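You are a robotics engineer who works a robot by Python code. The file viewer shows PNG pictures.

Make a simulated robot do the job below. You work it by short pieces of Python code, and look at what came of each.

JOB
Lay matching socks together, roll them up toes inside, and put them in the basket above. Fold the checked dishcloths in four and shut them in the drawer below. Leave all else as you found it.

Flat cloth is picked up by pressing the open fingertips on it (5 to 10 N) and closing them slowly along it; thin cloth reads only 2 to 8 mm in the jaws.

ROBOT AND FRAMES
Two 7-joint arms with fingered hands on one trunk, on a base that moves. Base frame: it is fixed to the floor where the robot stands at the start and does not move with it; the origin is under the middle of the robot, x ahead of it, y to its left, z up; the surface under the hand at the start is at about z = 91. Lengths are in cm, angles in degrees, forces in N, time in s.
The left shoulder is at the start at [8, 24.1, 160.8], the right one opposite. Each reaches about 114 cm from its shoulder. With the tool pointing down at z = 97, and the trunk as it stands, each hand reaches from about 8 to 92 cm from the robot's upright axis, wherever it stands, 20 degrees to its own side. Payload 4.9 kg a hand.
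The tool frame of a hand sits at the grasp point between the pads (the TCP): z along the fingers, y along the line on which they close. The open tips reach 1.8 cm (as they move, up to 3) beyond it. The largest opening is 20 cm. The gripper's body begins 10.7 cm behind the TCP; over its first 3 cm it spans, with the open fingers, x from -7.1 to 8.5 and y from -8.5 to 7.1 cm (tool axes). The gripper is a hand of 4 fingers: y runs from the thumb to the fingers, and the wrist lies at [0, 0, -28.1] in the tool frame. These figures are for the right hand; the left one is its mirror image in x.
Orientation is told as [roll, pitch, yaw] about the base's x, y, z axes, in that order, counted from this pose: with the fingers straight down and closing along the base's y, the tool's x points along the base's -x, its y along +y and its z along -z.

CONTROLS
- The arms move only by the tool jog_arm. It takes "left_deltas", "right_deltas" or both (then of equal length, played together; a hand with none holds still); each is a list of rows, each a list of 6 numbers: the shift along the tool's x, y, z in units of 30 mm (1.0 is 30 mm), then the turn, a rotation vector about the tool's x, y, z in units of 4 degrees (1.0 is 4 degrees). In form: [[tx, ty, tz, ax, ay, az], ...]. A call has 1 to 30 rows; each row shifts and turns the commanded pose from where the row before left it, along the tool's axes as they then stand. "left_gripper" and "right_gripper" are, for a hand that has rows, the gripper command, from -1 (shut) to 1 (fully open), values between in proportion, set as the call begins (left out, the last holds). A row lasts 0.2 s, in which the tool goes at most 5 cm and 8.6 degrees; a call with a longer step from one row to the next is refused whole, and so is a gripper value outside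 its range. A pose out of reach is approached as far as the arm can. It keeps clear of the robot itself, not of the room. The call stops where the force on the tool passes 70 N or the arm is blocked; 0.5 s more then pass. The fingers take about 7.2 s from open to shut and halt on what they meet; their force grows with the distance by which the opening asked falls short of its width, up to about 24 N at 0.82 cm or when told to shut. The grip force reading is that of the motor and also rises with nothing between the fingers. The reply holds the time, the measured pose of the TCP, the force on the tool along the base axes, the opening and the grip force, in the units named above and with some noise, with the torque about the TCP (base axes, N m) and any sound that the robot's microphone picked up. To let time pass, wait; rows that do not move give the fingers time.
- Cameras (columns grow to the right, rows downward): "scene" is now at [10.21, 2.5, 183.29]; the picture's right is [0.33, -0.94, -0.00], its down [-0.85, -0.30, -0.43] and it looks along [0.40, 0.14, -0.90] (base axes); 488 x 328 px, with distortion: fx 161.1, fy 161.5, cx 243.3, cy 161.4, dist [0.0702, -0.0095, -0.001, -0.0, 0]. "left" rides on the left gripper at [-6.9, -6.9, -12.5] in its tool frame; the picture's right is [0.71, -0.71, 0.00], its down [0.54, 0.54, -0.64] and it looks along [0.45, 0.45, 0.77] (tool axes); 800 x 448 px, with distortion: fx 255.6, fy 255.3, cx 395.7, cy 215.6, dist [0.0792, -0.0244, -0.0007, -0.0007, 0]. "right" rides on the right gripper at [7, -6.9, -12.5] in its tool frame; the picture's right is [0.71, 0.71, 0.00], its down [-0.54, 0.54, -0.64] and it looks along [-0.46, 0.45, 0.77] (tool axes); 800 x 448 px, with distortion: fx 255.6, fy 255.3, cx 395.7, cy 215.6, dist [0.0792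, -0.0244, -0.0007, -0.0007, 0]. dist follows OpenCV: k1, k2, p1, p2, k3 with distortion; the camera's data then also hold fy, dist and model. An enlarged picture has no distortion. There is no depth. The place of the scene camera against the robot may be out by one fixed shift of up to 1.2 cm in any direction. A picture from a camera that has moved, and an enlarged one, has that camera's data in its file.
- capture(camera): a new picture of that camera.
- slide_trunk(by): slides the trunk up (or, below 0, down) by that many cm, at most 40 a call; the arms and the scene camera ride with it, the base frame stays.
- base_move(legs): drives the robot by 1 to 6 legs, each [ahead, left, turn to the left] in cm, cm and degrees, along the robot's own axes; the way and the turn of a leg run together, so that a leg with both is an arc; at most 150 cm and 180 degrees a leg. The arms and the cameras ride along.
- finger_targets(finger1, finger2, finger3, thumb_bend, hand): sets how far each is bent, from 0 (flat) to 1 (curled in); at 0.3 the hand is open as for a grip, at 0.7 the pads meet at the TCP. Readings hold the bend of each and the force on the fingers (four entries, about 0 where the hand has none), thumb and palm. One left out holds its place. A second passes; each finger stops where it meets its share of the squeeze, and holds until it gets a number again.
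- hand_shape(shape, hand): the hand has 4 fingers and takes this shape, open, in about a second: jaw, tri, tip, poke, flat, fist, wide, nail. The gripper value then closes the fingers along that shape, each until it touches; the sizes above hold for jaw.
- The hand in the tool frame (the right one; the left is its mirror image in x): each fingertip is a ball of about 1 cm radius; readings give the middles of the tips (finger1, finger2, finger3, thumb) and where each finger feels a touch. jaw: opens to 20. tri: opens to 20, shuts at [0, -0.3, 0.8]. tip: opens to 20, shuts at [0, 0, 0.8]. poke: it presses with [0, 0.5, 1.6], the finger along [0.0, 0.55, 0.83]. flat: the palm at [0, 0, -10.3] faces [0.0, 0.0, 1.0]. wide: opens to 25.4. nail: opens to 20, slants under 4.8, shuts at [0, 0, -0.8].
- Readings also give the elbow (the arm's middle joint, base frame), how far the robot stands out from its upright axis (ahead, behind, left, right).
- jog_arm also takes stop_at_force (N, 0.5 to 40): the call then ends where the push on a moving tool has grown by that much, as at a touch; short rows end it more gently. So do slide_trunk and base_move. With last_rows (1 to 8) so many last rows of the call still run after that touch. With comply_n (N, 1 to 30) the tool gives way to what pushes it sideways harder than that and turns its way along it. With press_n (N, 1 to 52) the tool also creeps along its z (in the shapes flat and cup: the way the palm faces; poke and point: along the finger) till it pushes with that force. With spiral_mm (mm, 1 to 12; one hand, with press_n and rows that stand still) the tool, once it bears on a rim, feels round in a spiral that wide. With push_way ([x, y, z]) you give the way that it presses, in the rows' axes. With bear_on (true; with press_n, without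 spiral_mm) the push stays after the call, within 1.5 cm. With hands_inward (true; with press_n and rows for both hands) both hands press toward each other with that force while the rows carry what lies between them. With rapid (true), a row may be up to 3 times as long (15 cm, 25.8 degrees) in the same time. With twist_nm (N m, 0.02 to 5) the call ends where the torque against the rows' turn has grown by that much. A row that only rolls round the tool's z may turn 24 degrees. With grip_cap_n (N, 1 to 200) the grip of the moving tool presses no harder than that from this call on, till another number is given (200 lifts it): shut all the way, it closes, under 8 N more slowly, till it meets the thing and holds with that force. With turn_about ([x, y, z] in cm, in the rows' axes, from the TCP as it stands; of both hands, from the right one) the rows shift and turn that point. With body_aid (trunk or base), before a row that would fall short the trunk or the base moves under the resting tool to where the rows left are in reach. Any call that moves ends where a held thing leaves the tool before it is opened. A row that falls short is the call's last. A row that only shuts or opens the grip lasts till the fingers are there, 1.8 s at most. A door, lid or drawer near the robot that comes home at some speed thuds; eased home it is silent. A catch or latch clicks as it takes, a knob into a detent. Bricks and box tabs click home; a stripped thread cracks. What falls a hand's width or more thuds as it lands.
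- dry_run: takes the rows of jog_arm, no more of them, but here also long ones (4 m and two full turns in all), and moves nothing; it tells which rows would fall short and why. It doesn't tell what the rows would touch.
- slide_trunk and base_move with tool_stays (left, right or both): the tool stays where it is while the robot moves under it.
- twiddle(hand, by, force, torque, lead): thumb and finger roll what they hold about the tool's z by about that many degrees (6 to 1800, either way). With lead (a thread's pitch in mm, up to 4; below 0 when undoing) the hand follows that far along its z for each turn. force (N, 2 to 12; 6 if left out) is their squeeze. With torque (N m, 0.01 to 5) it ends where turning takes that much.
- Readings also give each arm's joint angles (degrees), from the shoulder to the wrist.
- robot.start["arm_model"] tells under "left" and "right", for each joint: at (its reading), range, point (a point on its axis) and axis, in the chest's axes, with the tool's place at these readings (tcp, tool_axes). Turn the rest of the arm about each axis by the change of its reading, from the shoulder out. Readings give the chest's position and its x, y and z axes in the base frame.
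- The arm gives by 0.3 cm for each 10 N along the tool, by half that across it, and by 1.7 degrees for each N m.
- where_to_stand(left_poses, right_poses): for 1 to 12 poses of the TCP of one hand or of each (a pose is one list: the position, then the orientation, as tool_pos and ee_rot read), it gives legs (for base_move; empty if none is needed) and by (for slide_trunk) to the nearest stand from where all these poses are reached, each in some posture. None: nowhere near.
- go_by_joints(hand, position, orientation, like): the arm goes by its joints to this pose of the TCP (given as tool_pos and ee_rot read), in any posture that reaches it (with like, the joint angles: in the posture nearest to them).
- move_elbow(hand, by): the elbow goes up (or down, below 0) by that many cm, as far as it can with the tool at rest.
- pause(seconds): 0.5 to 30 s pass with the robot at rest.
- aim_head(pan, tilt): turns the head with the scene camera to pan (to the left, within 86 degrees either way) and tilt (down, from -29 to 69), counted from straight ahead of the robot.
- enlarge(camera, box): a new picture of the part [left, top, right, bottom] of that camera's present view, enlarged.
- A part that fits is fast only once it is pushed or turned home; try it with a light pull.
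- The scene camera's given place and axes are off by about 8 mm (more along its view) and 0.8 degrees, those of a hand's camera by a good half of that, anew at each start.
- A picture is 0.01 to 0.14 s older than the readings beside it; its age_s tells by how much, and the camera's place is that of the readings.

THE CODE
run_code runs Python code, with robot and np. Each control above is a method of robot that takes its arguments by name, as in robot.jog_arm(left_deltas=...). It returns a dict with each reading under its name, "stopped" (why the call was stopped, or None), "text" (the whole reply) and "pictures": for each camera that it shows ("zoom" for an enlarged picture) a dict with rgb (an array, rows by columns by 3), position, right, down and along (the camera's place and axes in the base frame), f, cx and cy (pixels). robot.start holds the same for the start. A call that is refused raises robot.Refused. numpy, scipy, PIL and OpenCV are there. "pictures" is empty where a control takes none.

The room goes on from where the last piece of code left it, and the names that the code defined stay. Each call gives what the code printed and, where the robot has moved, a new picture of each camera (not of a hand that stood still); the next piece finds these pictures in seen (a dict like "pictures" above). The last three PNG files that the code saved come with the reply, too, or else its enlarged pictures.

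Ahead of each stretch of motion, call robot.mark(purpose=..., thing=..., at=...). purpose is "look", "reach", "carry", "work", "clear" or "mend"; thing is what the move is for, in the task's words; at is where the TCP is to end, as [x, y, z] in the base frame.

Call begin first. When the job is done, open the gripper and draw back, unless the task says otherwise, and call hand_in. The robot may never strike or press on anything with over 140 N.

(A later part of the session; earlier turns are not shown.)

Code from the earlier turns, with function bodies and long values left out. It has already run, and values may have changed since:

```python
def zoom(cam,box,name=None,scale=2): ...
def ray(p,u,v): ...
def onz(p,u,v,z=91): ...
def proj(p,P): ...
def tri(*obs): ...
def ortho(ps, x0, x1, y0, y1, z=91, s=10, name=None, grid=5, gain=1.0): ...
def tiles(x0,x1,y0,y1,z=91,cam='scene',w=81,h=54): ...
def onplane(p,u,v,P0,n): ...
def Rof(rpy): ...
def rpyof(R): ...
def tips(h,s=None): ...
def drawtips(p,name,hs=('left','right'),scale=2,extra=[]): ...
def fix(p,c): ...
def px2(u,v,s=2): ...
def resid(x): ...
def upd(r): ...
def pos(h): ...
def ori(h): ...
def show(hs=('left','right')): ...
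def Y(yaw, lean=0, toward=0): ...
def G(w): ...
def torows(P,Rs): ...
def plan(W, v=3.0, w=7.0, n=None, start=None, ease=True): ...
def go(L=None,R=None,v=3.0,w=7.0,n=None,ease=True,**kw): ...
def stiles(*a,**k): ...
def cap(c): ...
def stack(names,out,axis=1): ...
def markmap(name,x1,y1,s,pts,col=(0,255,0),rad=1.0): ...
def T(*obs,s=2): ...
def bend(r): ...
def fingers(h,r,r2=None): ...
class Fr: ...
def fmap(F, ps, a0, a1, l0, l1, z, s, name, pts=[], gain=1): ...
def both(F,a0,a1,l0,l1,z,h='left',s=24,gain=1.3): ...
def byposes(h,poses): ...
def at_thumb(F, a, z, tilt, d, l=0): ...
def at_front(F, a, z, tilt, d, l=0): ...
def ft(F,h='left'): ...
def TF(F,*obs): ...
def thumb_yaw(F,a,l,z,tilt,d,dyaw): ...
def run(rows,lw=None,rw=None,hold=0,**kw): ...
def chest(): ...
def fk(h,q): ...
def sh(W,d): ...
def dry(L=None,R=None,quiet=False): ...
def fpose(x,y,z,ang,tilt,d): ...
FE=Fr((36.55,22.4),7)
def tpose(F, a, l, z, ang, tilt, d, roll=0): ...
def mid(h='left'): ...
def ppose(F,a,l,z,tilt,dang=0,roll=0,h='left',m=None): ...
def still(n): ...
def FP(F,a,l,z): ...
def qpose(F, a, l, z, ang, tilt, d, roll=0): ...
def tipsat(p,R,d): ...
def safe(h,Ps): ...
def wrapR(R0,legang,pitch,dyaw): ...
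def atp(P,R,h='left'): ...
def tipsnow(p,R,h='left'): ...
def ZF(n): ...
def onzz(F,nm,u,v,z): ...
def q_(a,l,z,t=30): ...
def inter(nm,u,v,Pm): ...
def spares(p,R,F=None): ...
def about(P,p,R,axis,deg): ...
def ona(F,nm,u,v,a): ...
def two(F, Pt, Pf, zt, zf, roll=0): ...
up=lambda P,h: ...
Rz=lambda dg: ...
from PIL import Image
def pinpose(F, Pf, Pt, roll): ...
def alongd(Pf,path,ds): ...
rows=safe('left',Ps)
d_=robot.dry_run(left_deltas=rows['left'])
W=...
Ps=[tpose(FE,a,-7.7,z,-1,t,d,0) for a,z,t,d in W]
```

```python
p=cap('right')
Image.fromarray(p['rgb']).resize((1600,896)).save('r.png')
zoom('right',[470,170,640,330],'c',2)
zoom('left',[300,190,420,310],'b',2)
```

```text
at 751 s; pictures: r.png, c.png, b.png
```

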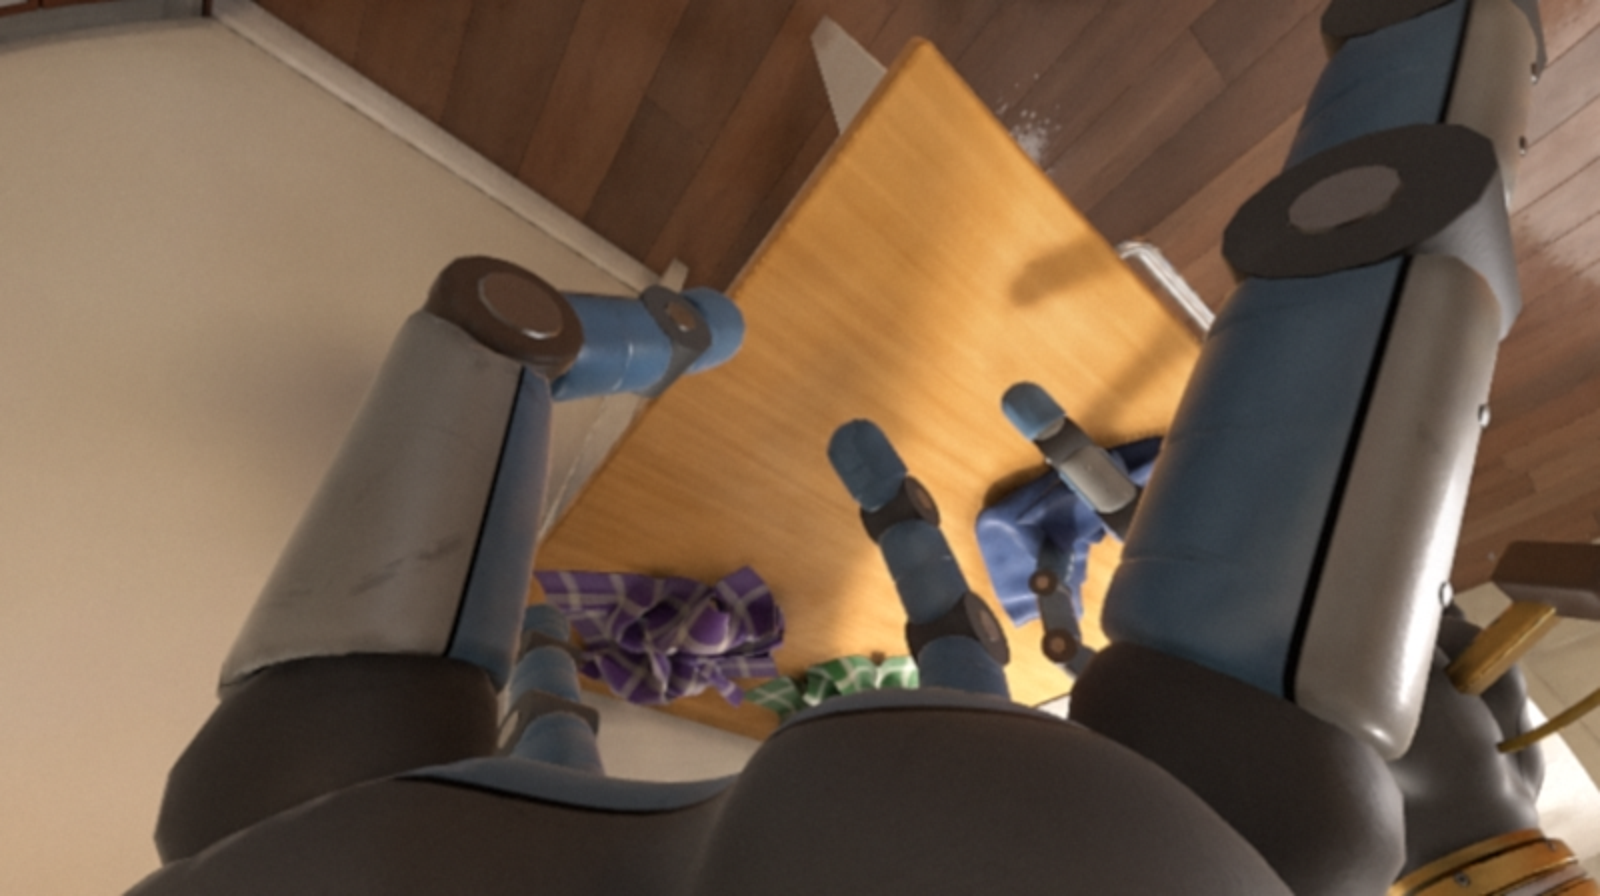

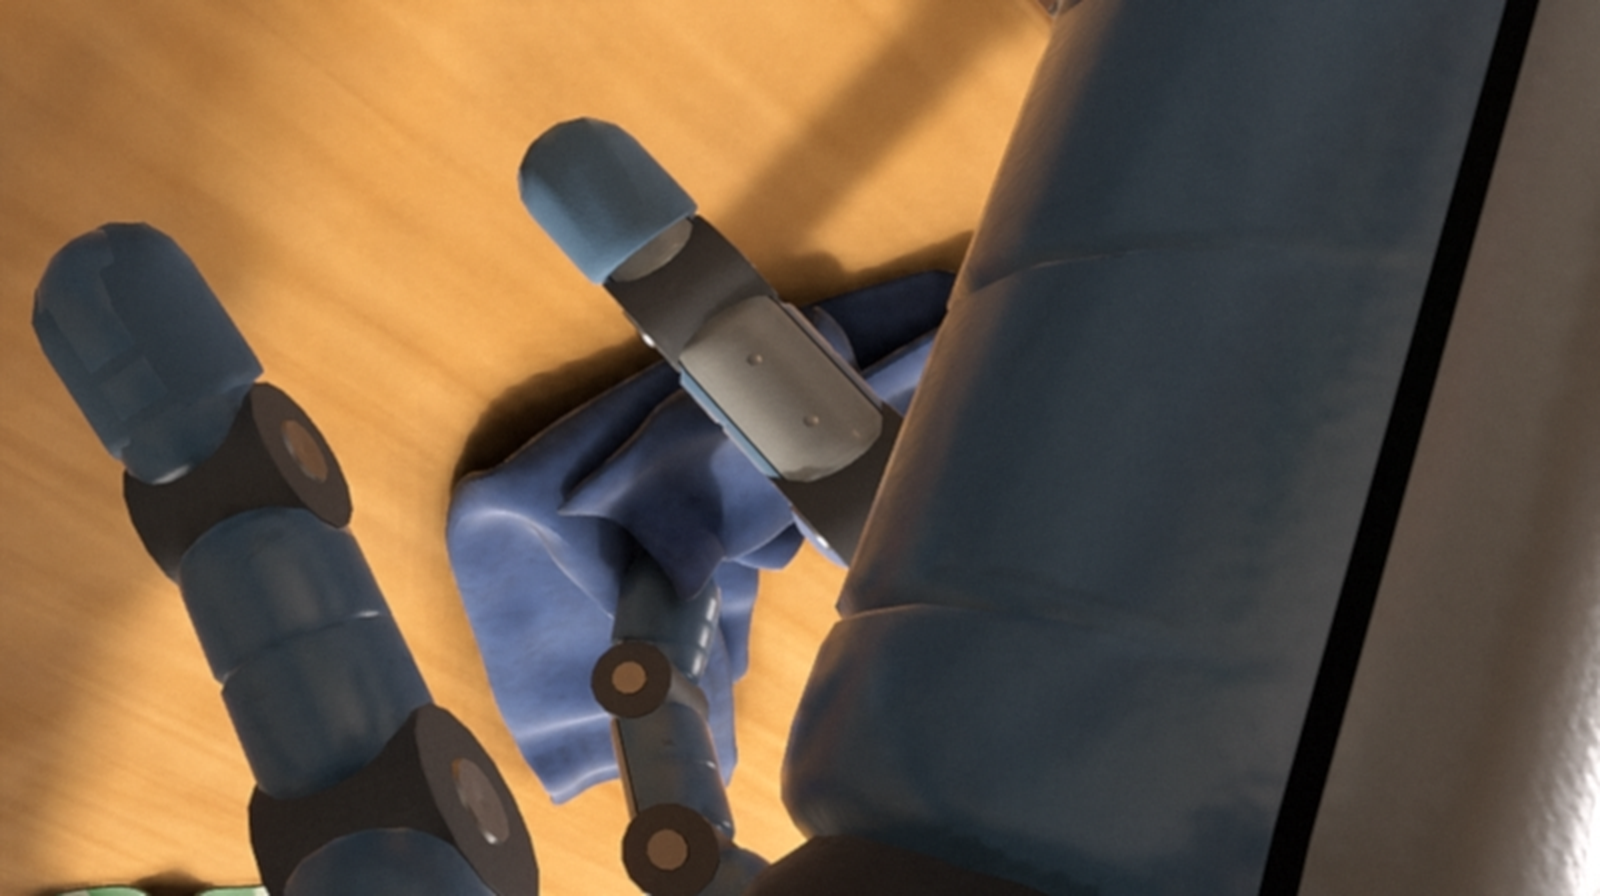

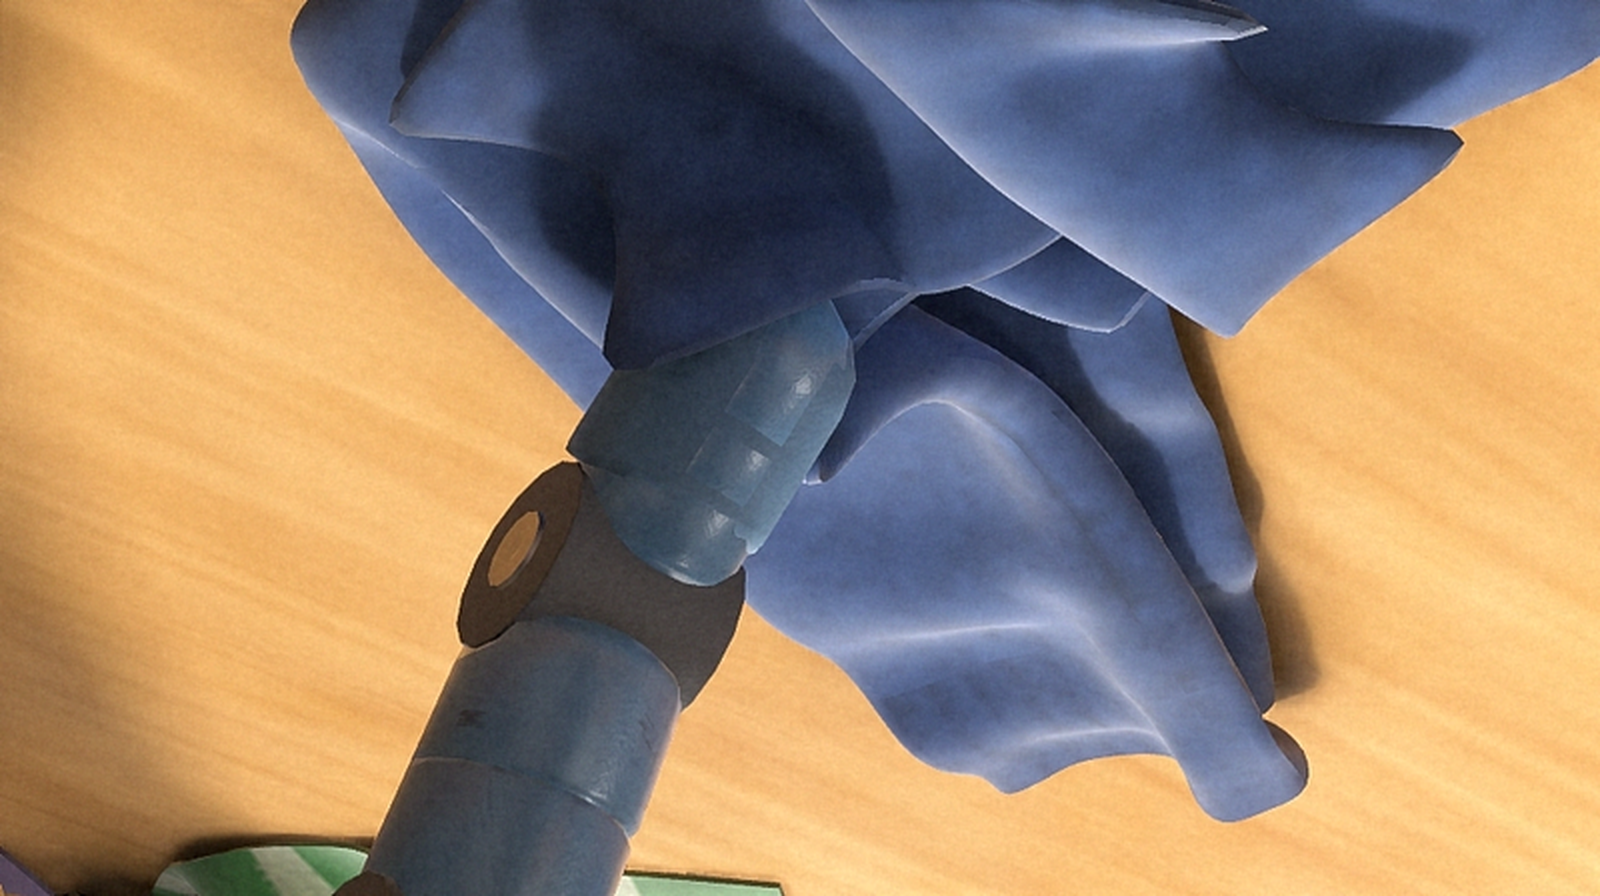

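```python
zoom('left',[290,90,510,310],'b',2)
zoom('scene',[232,131,256,151],'a',2)
for nm,(u,v,z) in dict(LfoldR=(890,108,92.8),LfoldL=(1095,420,92.5),UfoldR=(688,165,92.8),heel=(360,420,92),creaseR=(638,380,94),creaseL=(878,587,94),L1=(890,420,95.5),L2=(1000,482,95),U1=(415,472,93.5),U2=(535,600,95),cuff=(880,850,92),inst=(815,582,92.5)).items():
    print(nm,[np.round(onzz(FE,'b',u,v,z+dz),1).tolist() for dz in (-.7,0,.7)])
```

```text
LfoldR [[4.7, -10.2, 92.1], [4.4, -10.4, 92.8], [4.1, -10.6, 93.5]]
LfoldL [[6.7, -4.0, 91.8], [6.3, -4.5, 92.5], [5.9, -5.0, 93.2]]
UfoldR [[7.1, -11.8, 92.1], [6.7, -11.9, 92.8], [6.3, -12.0, 93.5]]
heel [[16.3, -13.6, 91.3], [15.4, -13.6, 92.0], [14.6, -13.6, 92.7]]
creaseR [[9.9, -10.6, 93.3], [9.3, -10.8, 94.0], [8.7, -11.0, 94.7]]
creaseL [[11.1, -4.8, 93.3], [10.4, -5.3, 94.0], [9.7, -5.9, 94.7]]
L1 [[6.8, -8.1, 94.8], [6.4, -8.5, 95.5], [5.8, -8.9, 96.2]]
L2 [[7.0, -5.9, 94.3], [6.6, -6.4, 95.0], [6.1, -6.9, 95.7]]
U1 [[15.0, -12.4, 92.8], [14.1, -12.5, 93.5], [13.2, -12.6, 94.2]]
U2 [[14.7, -9.6, 94.3], [13.8, -9.9, 95.0], [12.8, -10.2, 95.7]]
cuff [[22.4, 4.8, 91.3], [21.2, 3.8, 92.0], [20.1, 2.9, 92.7]]
inst [[13.4, -4.7, 91.8], [12.6, -5.2, 92.5], [11.9, -5.6, 93.2]]
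at 751 s; pictures: b.png, a.png
```

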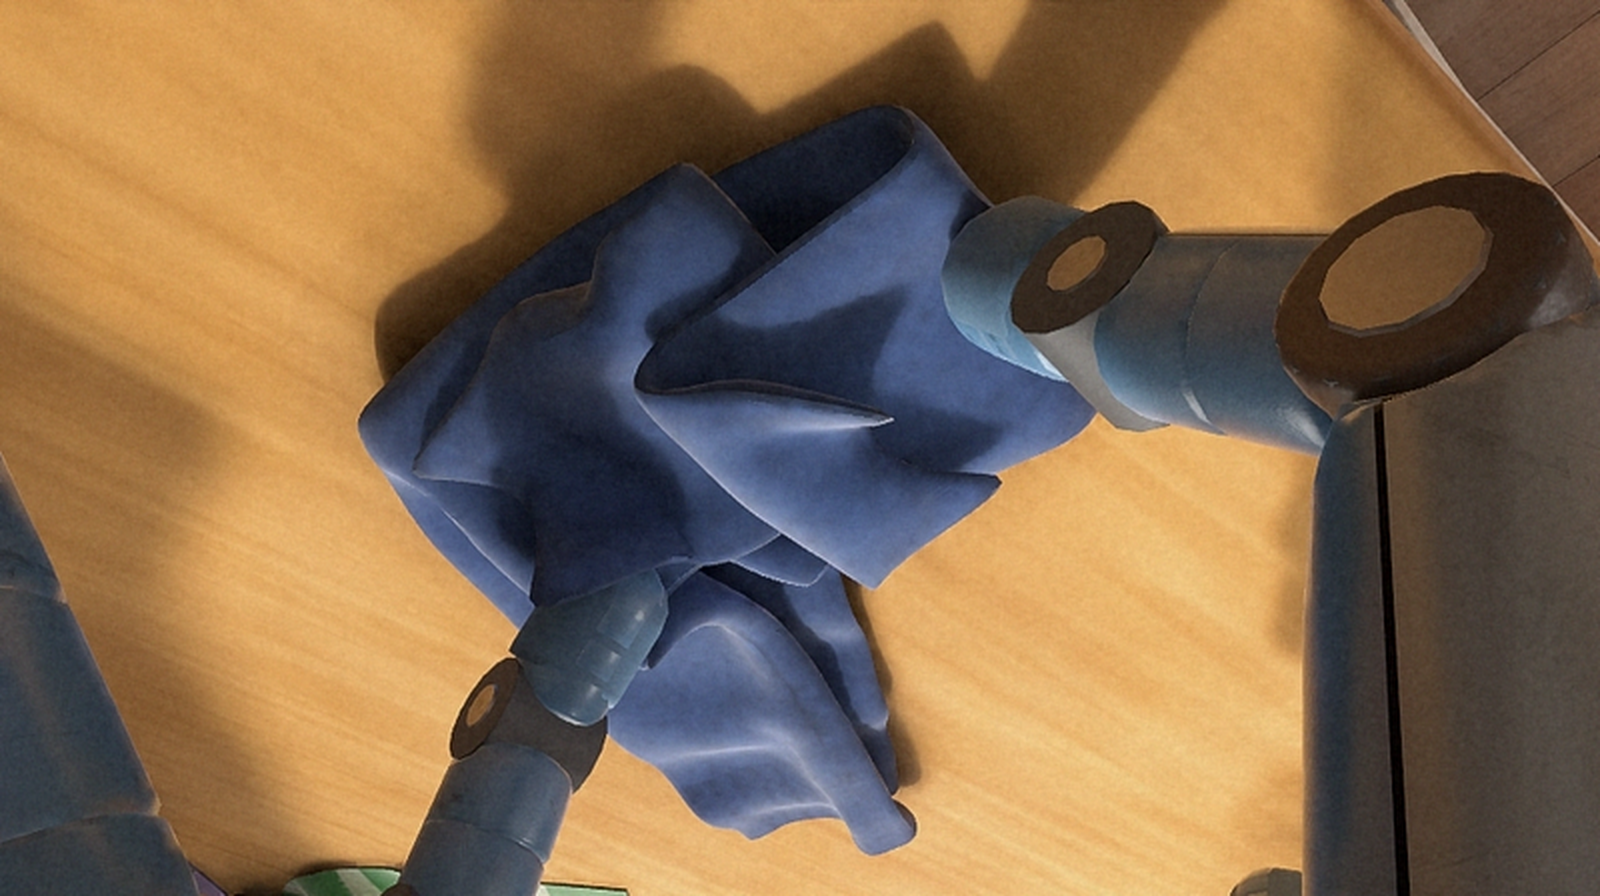

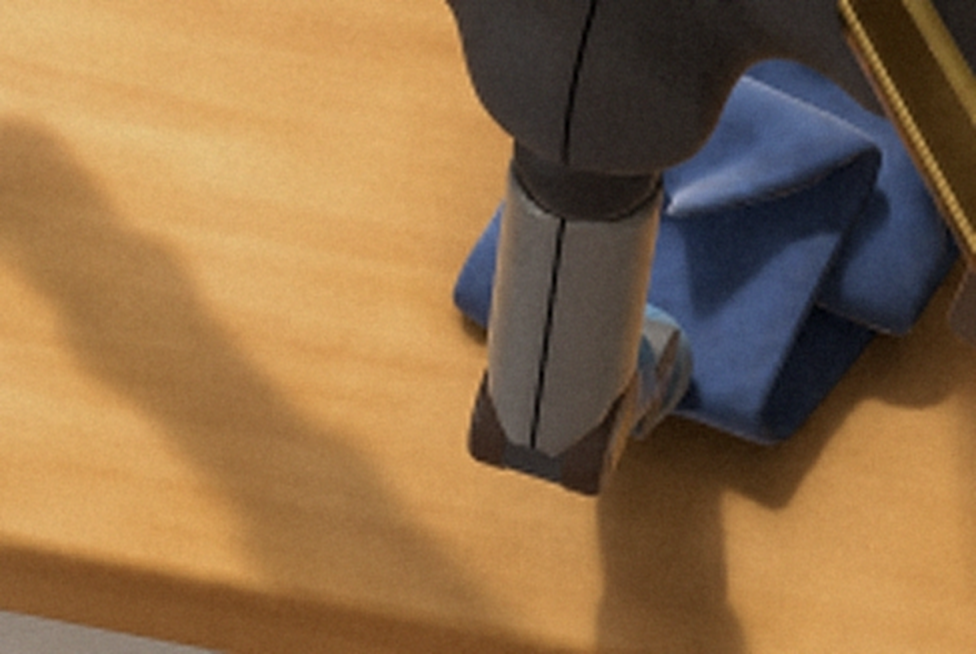

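```python
W=[(-8,8.6),(-7.5,8.1),(-7.7,7.55),(-8.3,7.0),(-9,6.7)]
Ps=[tpose(FE,4.95,-7.7,92.6,-1.5,t,d,0) for t,d in W]
robot.mark(purpose='mend',thing='blue socks: slide the upper sock back into the fold',at=Ps[-1][0].round(1).tolist())
r=run(safe('left',Ps),lw=4.8,hold=1)
show(['left']); print(ft(FE))
zoom('left',[290,90,510,310],'b',2)
zoom('scene',[232,131,256,151],'a',2)
```

```text
max step 0.30535454087144975 2.1383661061796326
t 752.7 stopped None
  left p [45.57, 15.31, 93.89] rpy [9.1, 0.1, -91.7] F [0.5, -0.9, 0.1] w 4.73 g 0.1 ff [0.1, 0.0, 0.0, 0.1, 0.0, 0.0]
     j [41.6, 79.8, -121.2, 110.5, 57.6, -63.4, 79.4] elb [28.3, 50.4, 140.5] tips [[-14.3, 0.05, -1.16], [-0.02, 3.31, 0.72], [14.21, -0.08, -1.01], [0.03, -3.35, 0.83]]
front,rear: [array([11.43, -8.67, 93.7 ]), array([ 4.95, -7.62, 92.54])]
None
at 753 s; pictures: scene, left, b.png, a.png
```

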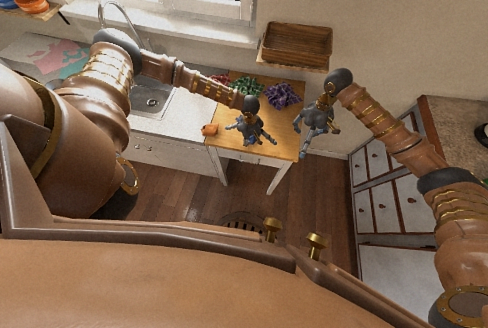

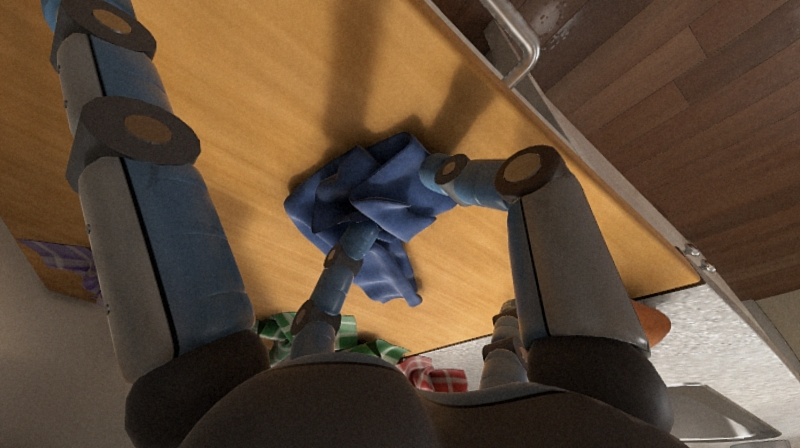

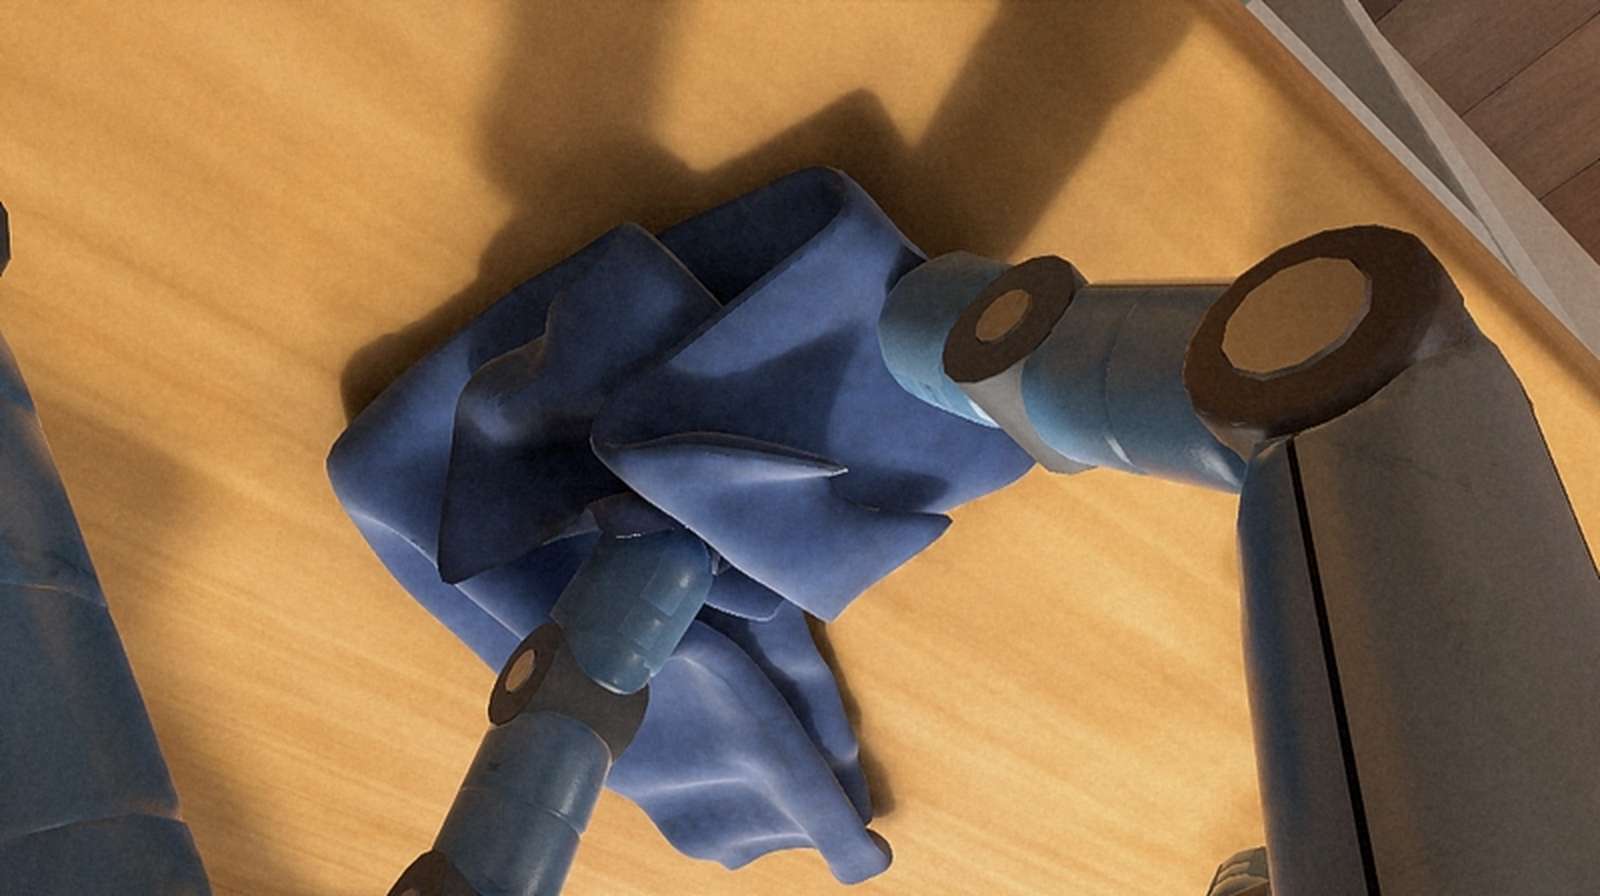

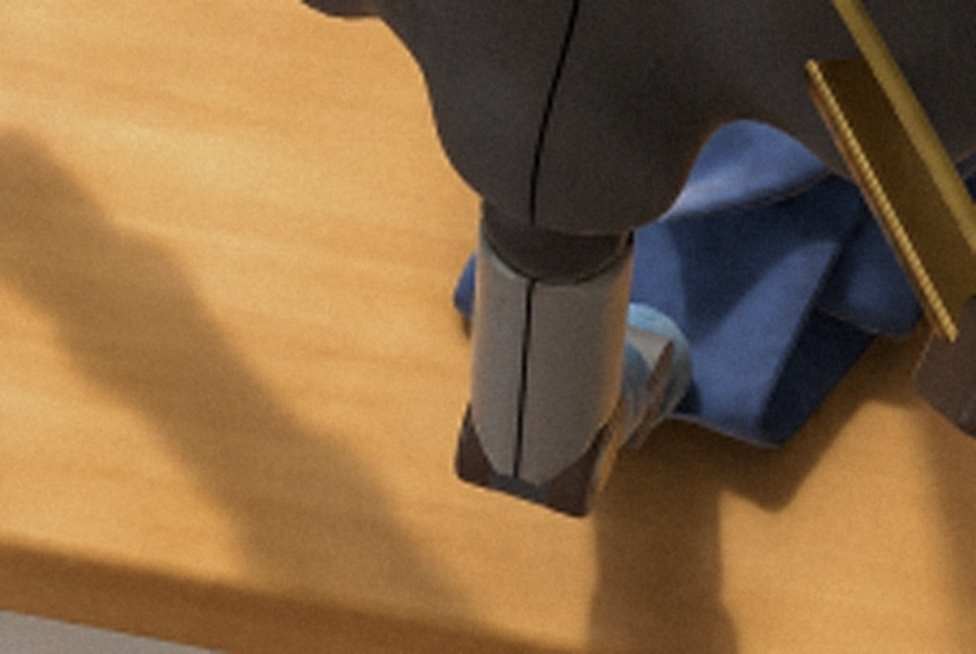

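```python
print('L1',TF(FE,('b',845,470),('a',664,220)))
print('LfoldR',TF(FE,('b',825,168),('a',778,445)))
print('UfoldR',TF(FE,('b',630,225),('a',905,335)))
for nm,(u,v,z) in dict(creaseR=(592,435,94),creaseL=(830,620,94),L2=(950,518,95),U1=(445,580,94)).items():
    print(nm,[np.round(onzz(FE,'b',u,v,z+dz),1).tolist() for dz in (-.7,0,.7)])
zoom('right',[470,170,640,330],'c',2)
```

```text
L1 (array([ 6.12, -8.24, 95.25]), [0.09, 0.09])
LfoldR (array([  3.68, -10.65,  93.2 ]), [0.33, 0.33])
UfoldR (array([  2.72, -12.69,  98.44]), [0.04, 0.04])
creaseR [[9.9, -10.6, 93.3], [9.2, -10.8, 94.0], [8.5, -10.9, 94.7]]
creaseL [[11.0, -5.0, 93.3], [10.2, -5.5, 94.0], [9.5, -6.0, 94.7]]
L2 [[6.7, -6.0, 94.3], [6.2, -6.4, 95.0], [5.6, -7.0, 95.7]]
U1 [[15.1, -10.9, 93.3], [14.1, -11.1, 94.0], [13.1, -11.2, 94.7]]
at 753 s; pictures: c.png
```

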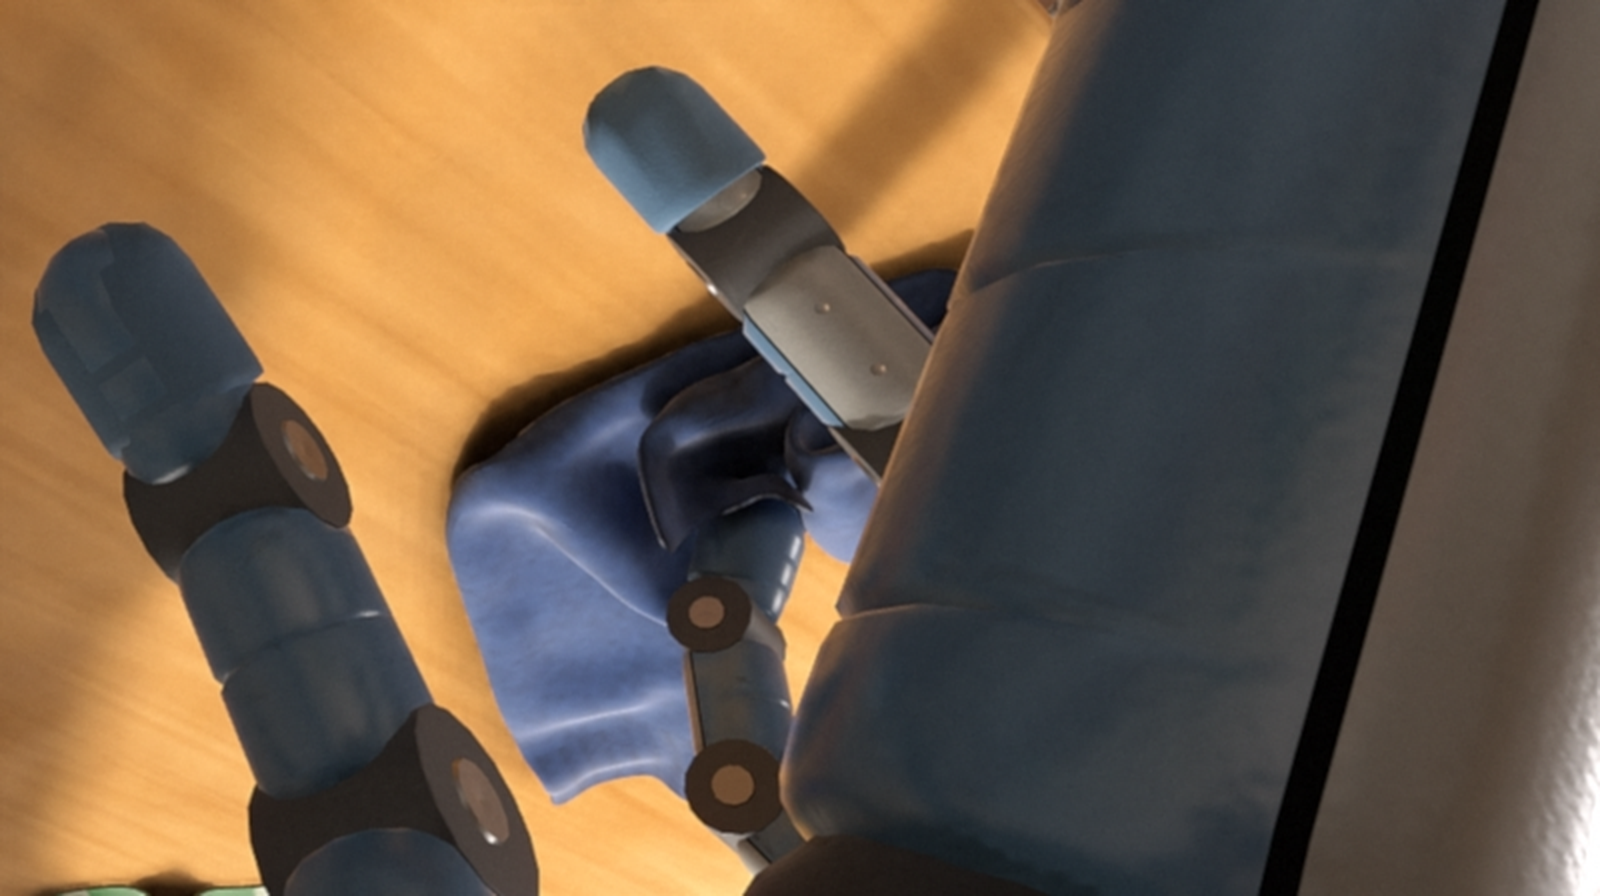

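```python
Pf=(11.4,-8.65,93.7)
path=[(4.95,-7.62,92.55),(5.2,-7.7,93.4),(5.7,-7.85,94.3),(6.5,-8.0,95.2),(7.5,-8.15,95.7),(8.6,-8.25,95.7),(9.3,-8.3,95.35)]
ds=[6.45,6.1,5.65,5.15,4.6,4.05,3.5,3.0,2.75]
Ts=alongd(Pf,path,ds); Ps=[]
for t in Ts:
    ps,d,x=pinpose(FE,Pf,t,0); Ps.append(ps); print(np.round(t,2),round(d,2),np.round(x,1))
rows=safe('left',Ps)
robot.mark(purpose='mend',thing='blue socks: take both toes again',at=Ps[-1][0].round(1).tolist())
r=run(rows,lw=0.9,hold=2)
show(['left']); print(ft(FE))
zoom('left',[290,90,510,310],'b',2)
zoom('scene',[232,131,256,151],'a',2)
zoom('right',[470,170,640,330],'c',2)
```

```text
[ 5.07 -7.66 92.96] 6.45 [-1.9 -6.6]
[ 5.37 -7.75 93.7 ] 6.1 [-1.5  0. ]
[ 5.86 -7.88 94.48] 5.65 [-0.9  7.9]
[ 6.52 -8.   95.21] 5.15 [-0.6 17.1]
[ 7.23 -8.11 95.56] 4.6 [-0.4 23.9]
[ 7.91 -8.19 95.7 ] 4.05 [-0.6 29.6]
[ 8.56 -8.25 95.7 ] 3.5 [-1.1 34.9]
[ 9.02 -8.28 95.49] 3.01 [-1.8 36.6]
[ 9.25 -8.3  95.38] 2.75 [-2.3 37.5]
max step 0.5749853453396434 9.18916923327721
Traceback (most recent call last):
  File "code316", line 10, in <module>
    r=run(rows,lw=0.9,hold=2)
  File "code59", line 10, in run
    r=robot.jog_arm(**a,**kw); upd(r)
Refused: row 4 steps farther than a row can; nothing moved
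at 753 s; pictures: scene
```

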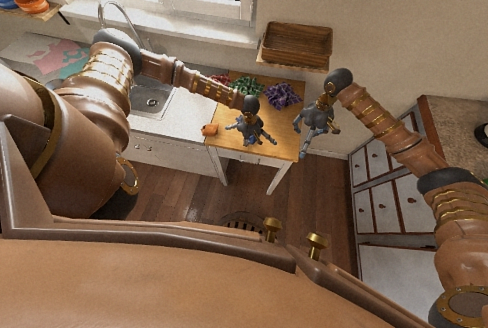

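```python
ds=[6.35,5.95,5.53,5.12,4.6,4.05,3.5,3.0,2.75]
Ts=alongd(Pf,path,ds); Ps=[]
for t in Ts:
    ps,d,x=pinpose(FE,Pf,t,0); Ps.append(ps); print(np.round(t,2),round(d,2),np.round(x,1))
rows=safe('left',Ps)
r=run(rows,lw=0.9,hold=2)
show(['left']); print(ft(FE))
zoom('left',[290,90,510,310],'b',2)
zoom('scene',[232,131,256,151],'a',2)
zoom('right',[470,170,640,330],'c',2)
```

```text
[ 5.14 -7.68 93.2 ] 6.35 [-1.8 -4.5]
[ 5.52 -7.8  93.98] 5.95 [-1.3  2.7]
[ 6.   -7.91 94.64] 5.53 [-0.8  9.8]
[ 6.55 -8.01 95.23] 5.12 [-0.5 17.3]
[ 7.23 -8.11 95.56] 4.6 [-0.4 23.9]
[ 7.91 -8.19 95.7 ] 4.05 [-0.6 29.6]
[ 8.56 -8.25 95.7 ] 3.5 [-1.1 34.9]
[ 9.02 -8.28 95.49] 3.01 [-1.8 36.6]
[ 9.25 -8.3  95.38] 2.75 [-2.3 37.5]
max step 0.4884955433995663 7.572785994642645
t 755.4 stopped None
  left p [48.28, 15.21, 95.15] rpy [-37.4, 0.0, -92.2] F [-0.2, -0.4, 1.8] w 1.2 g 7.6 ff [0.0, 0.1, 0.0, 0.0, 0.1, 0.0]
     j [21.3, 73.4, -110.9, 58.6, 108.2, -93.9, 34.6] elb [34.2, 35.9, 136.4] tips [[-12.18, 0.02, 0.33], [0.04, 1.01, 0.51], [11.82, 0.07, 0.48], [0.05, -1.16, 0.58]]
front,rear: [array([11.26, -8.61, 94.13]), array([ 9.52, -8.31, 95.39])]
None
at 755 s; pictures: scene, left, b.png, a.png, c.png
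```

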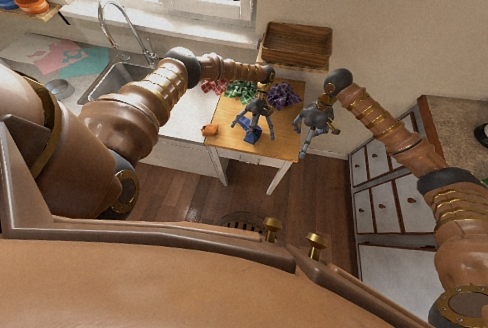

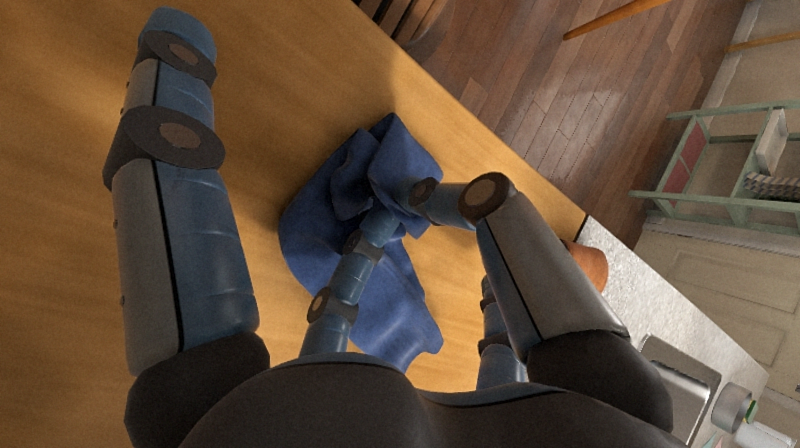

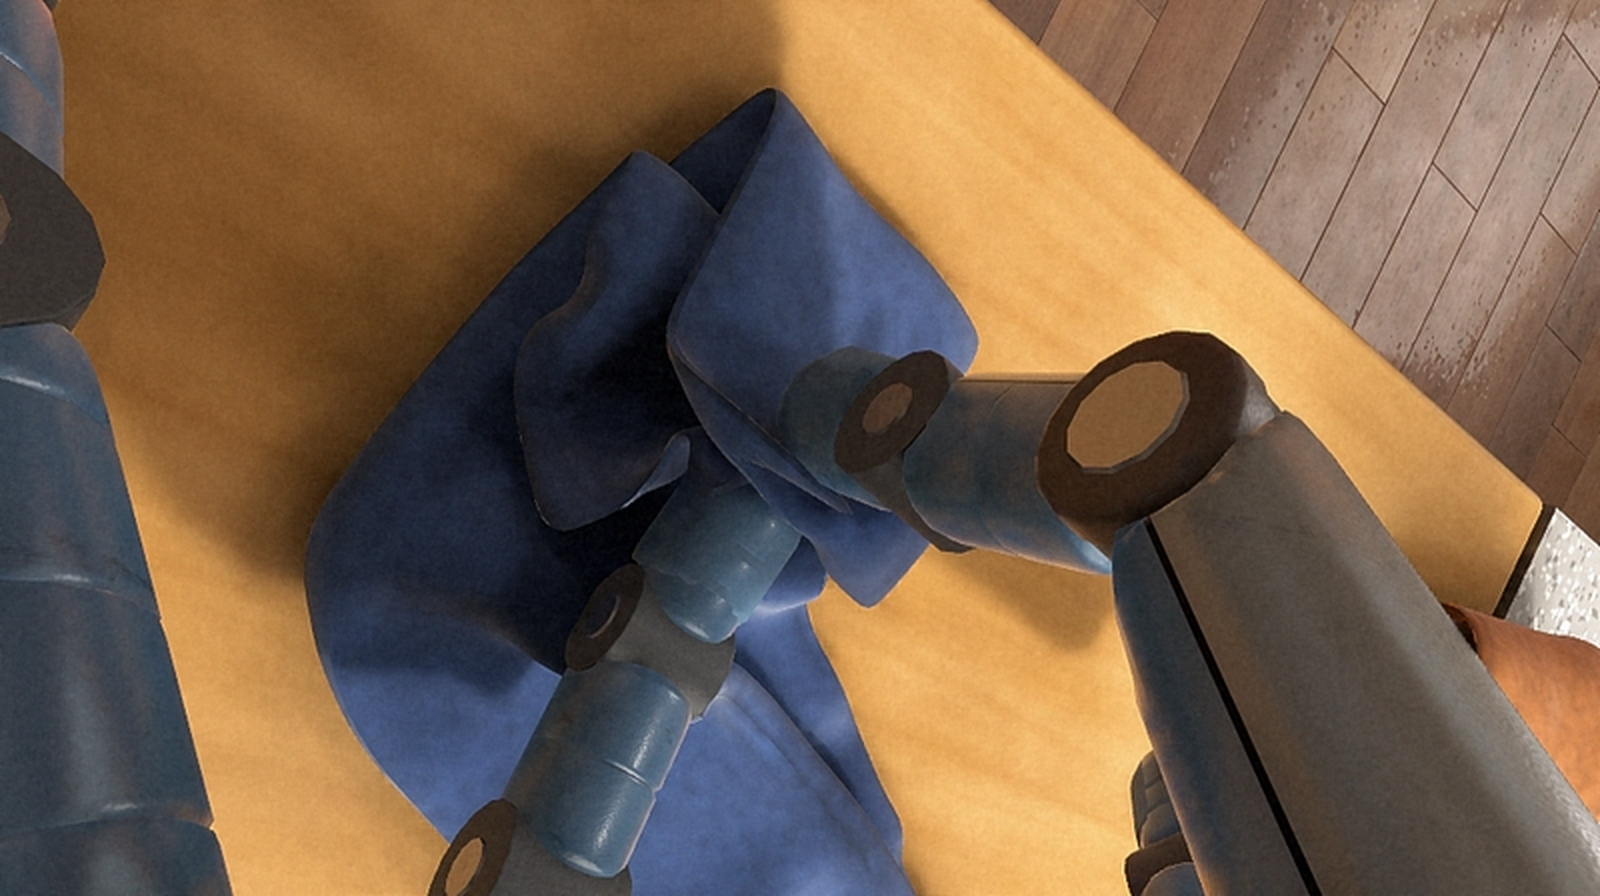

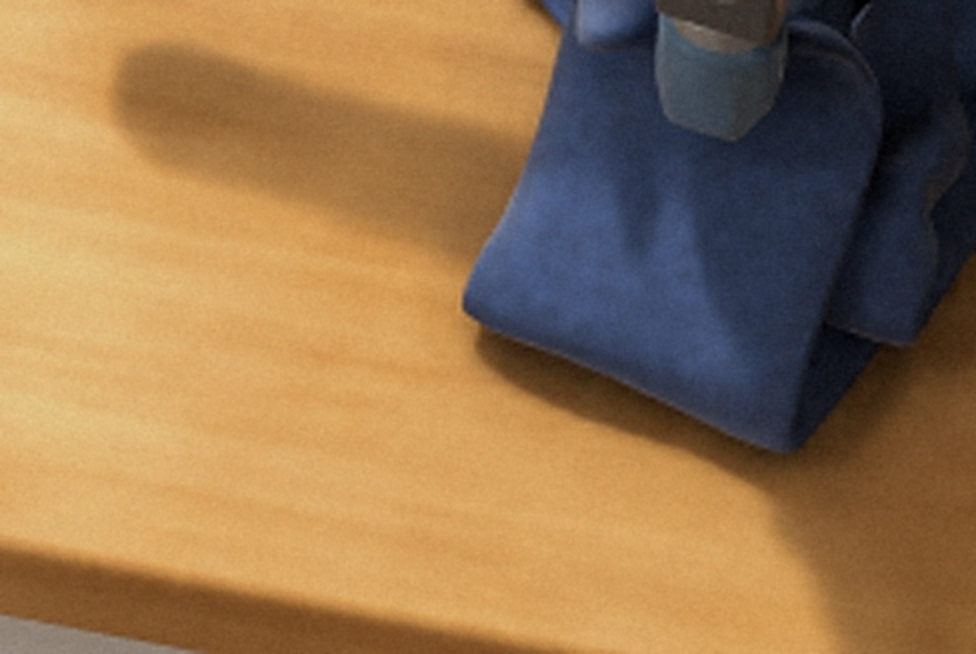

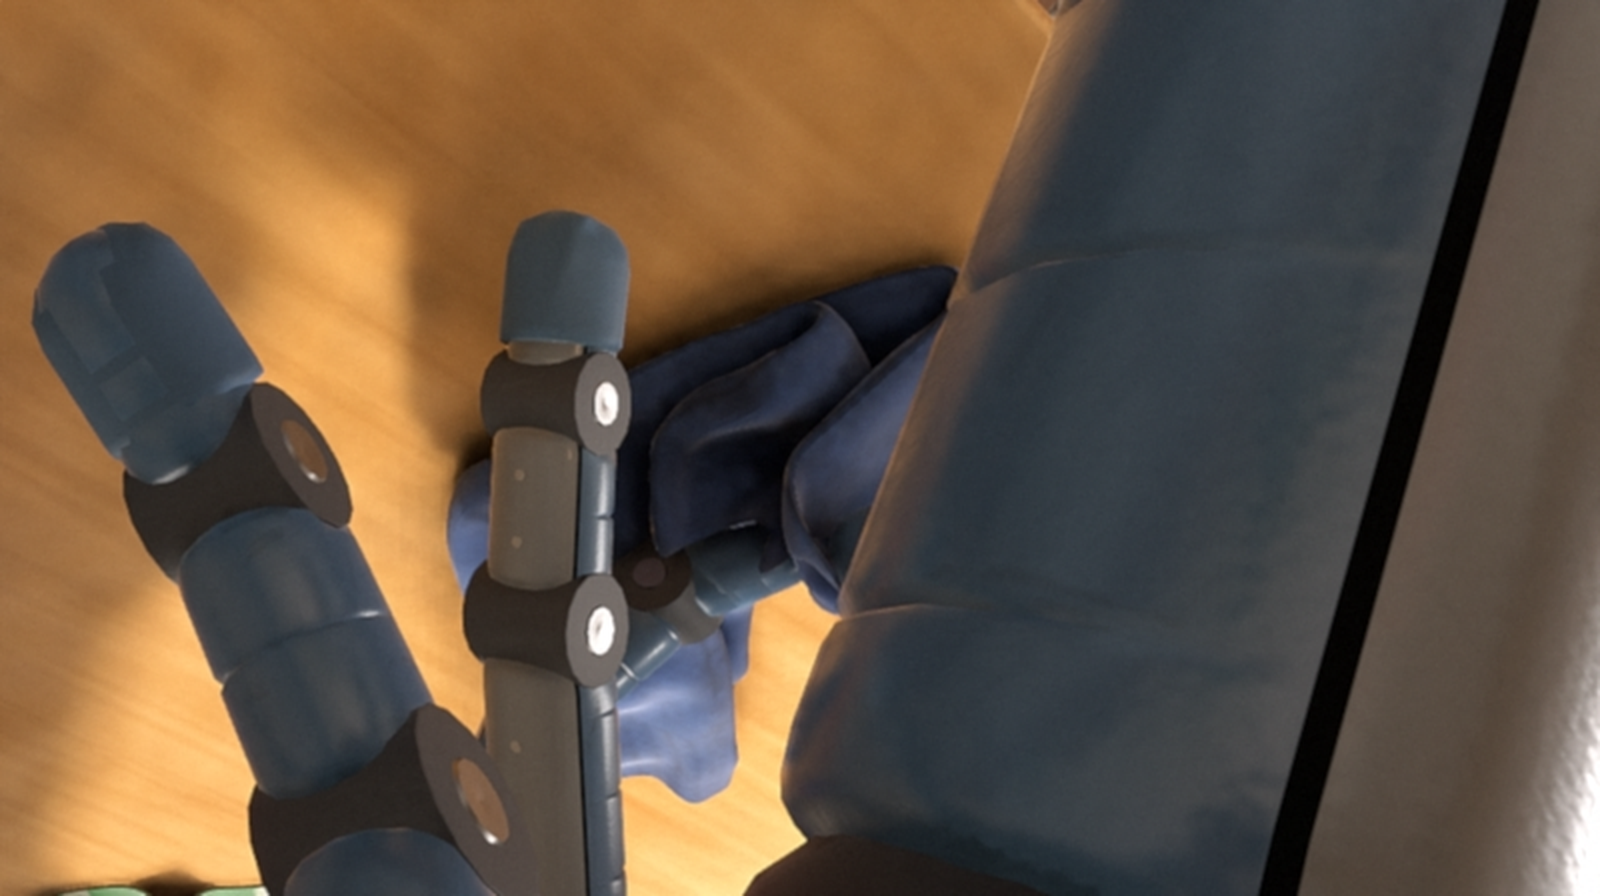

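```python
r=robot.finger_targets(hand='left',finger1=0,finger3=0,finger2=0.73,thumb_bend=0.73); upd(r)
print(FE.of(pos('left')+ori('left')@mid('left')))
W=[(10.0,-8.4,96.0,31,-9,0),(9.4,-8.3,97.6,23,-9,0),(8.5,-8.1,99.2,15,-9,0),(7.3,-7.9,100.6,7,-9,0),(5.9,-7.6,101.6,-1,-9,0),(4.5,-7.3,102.1,-8,-9,0),(3.4,-7.1,102.2,-13,-9,0),(2.9,-7.0,102.2,-15,-9,0)]
Ps=[ppose(FE,*w) for w in W]
robot.mark(purpose='mend',thing='blue socks: lift the feet straight',at=Ps[-1][0].round(1).tolist())
r=run(safe('left',Ps),hold=1)
show(['left']); print(ft(FE))
zoom('left',[270,100,530,360],'b',2)
zoom('scene',[222,118,267,162],'a',2)
zoom('right',[470,170,640,330],'c',2)
```

```text
[10.54 -8.54 94.45]
max step 1.9130054534949386 8.0
t 759.1 stopped None
  left p [39.91, 15.89, 102.86] rpy [14.7, -0.1, -92.0] F [-0.6, -1.5, 0.8] w 11.57 g 0.1 ff [0.0, 0.0, 0.0, 0.0, 0.1, 0.0]
     j [46.0, 88.3, -120.3, 129.1, 52.3, -67.7, 92.0] elb [26.9, 53.7, 147.0] tips [[-12.96, 0.0, -0.13], [0.03, 1.39, 0.88], [13.91, 0.0, -1.05], [0.04, -0.7, 0.66]]
front,rear: [array([  4.09,  -7.09, 102.36]), array([  2.04,  -6.75, 102.04])]
None
at 759 s; pictures: scene, left, b.png, a.png, c.png
```

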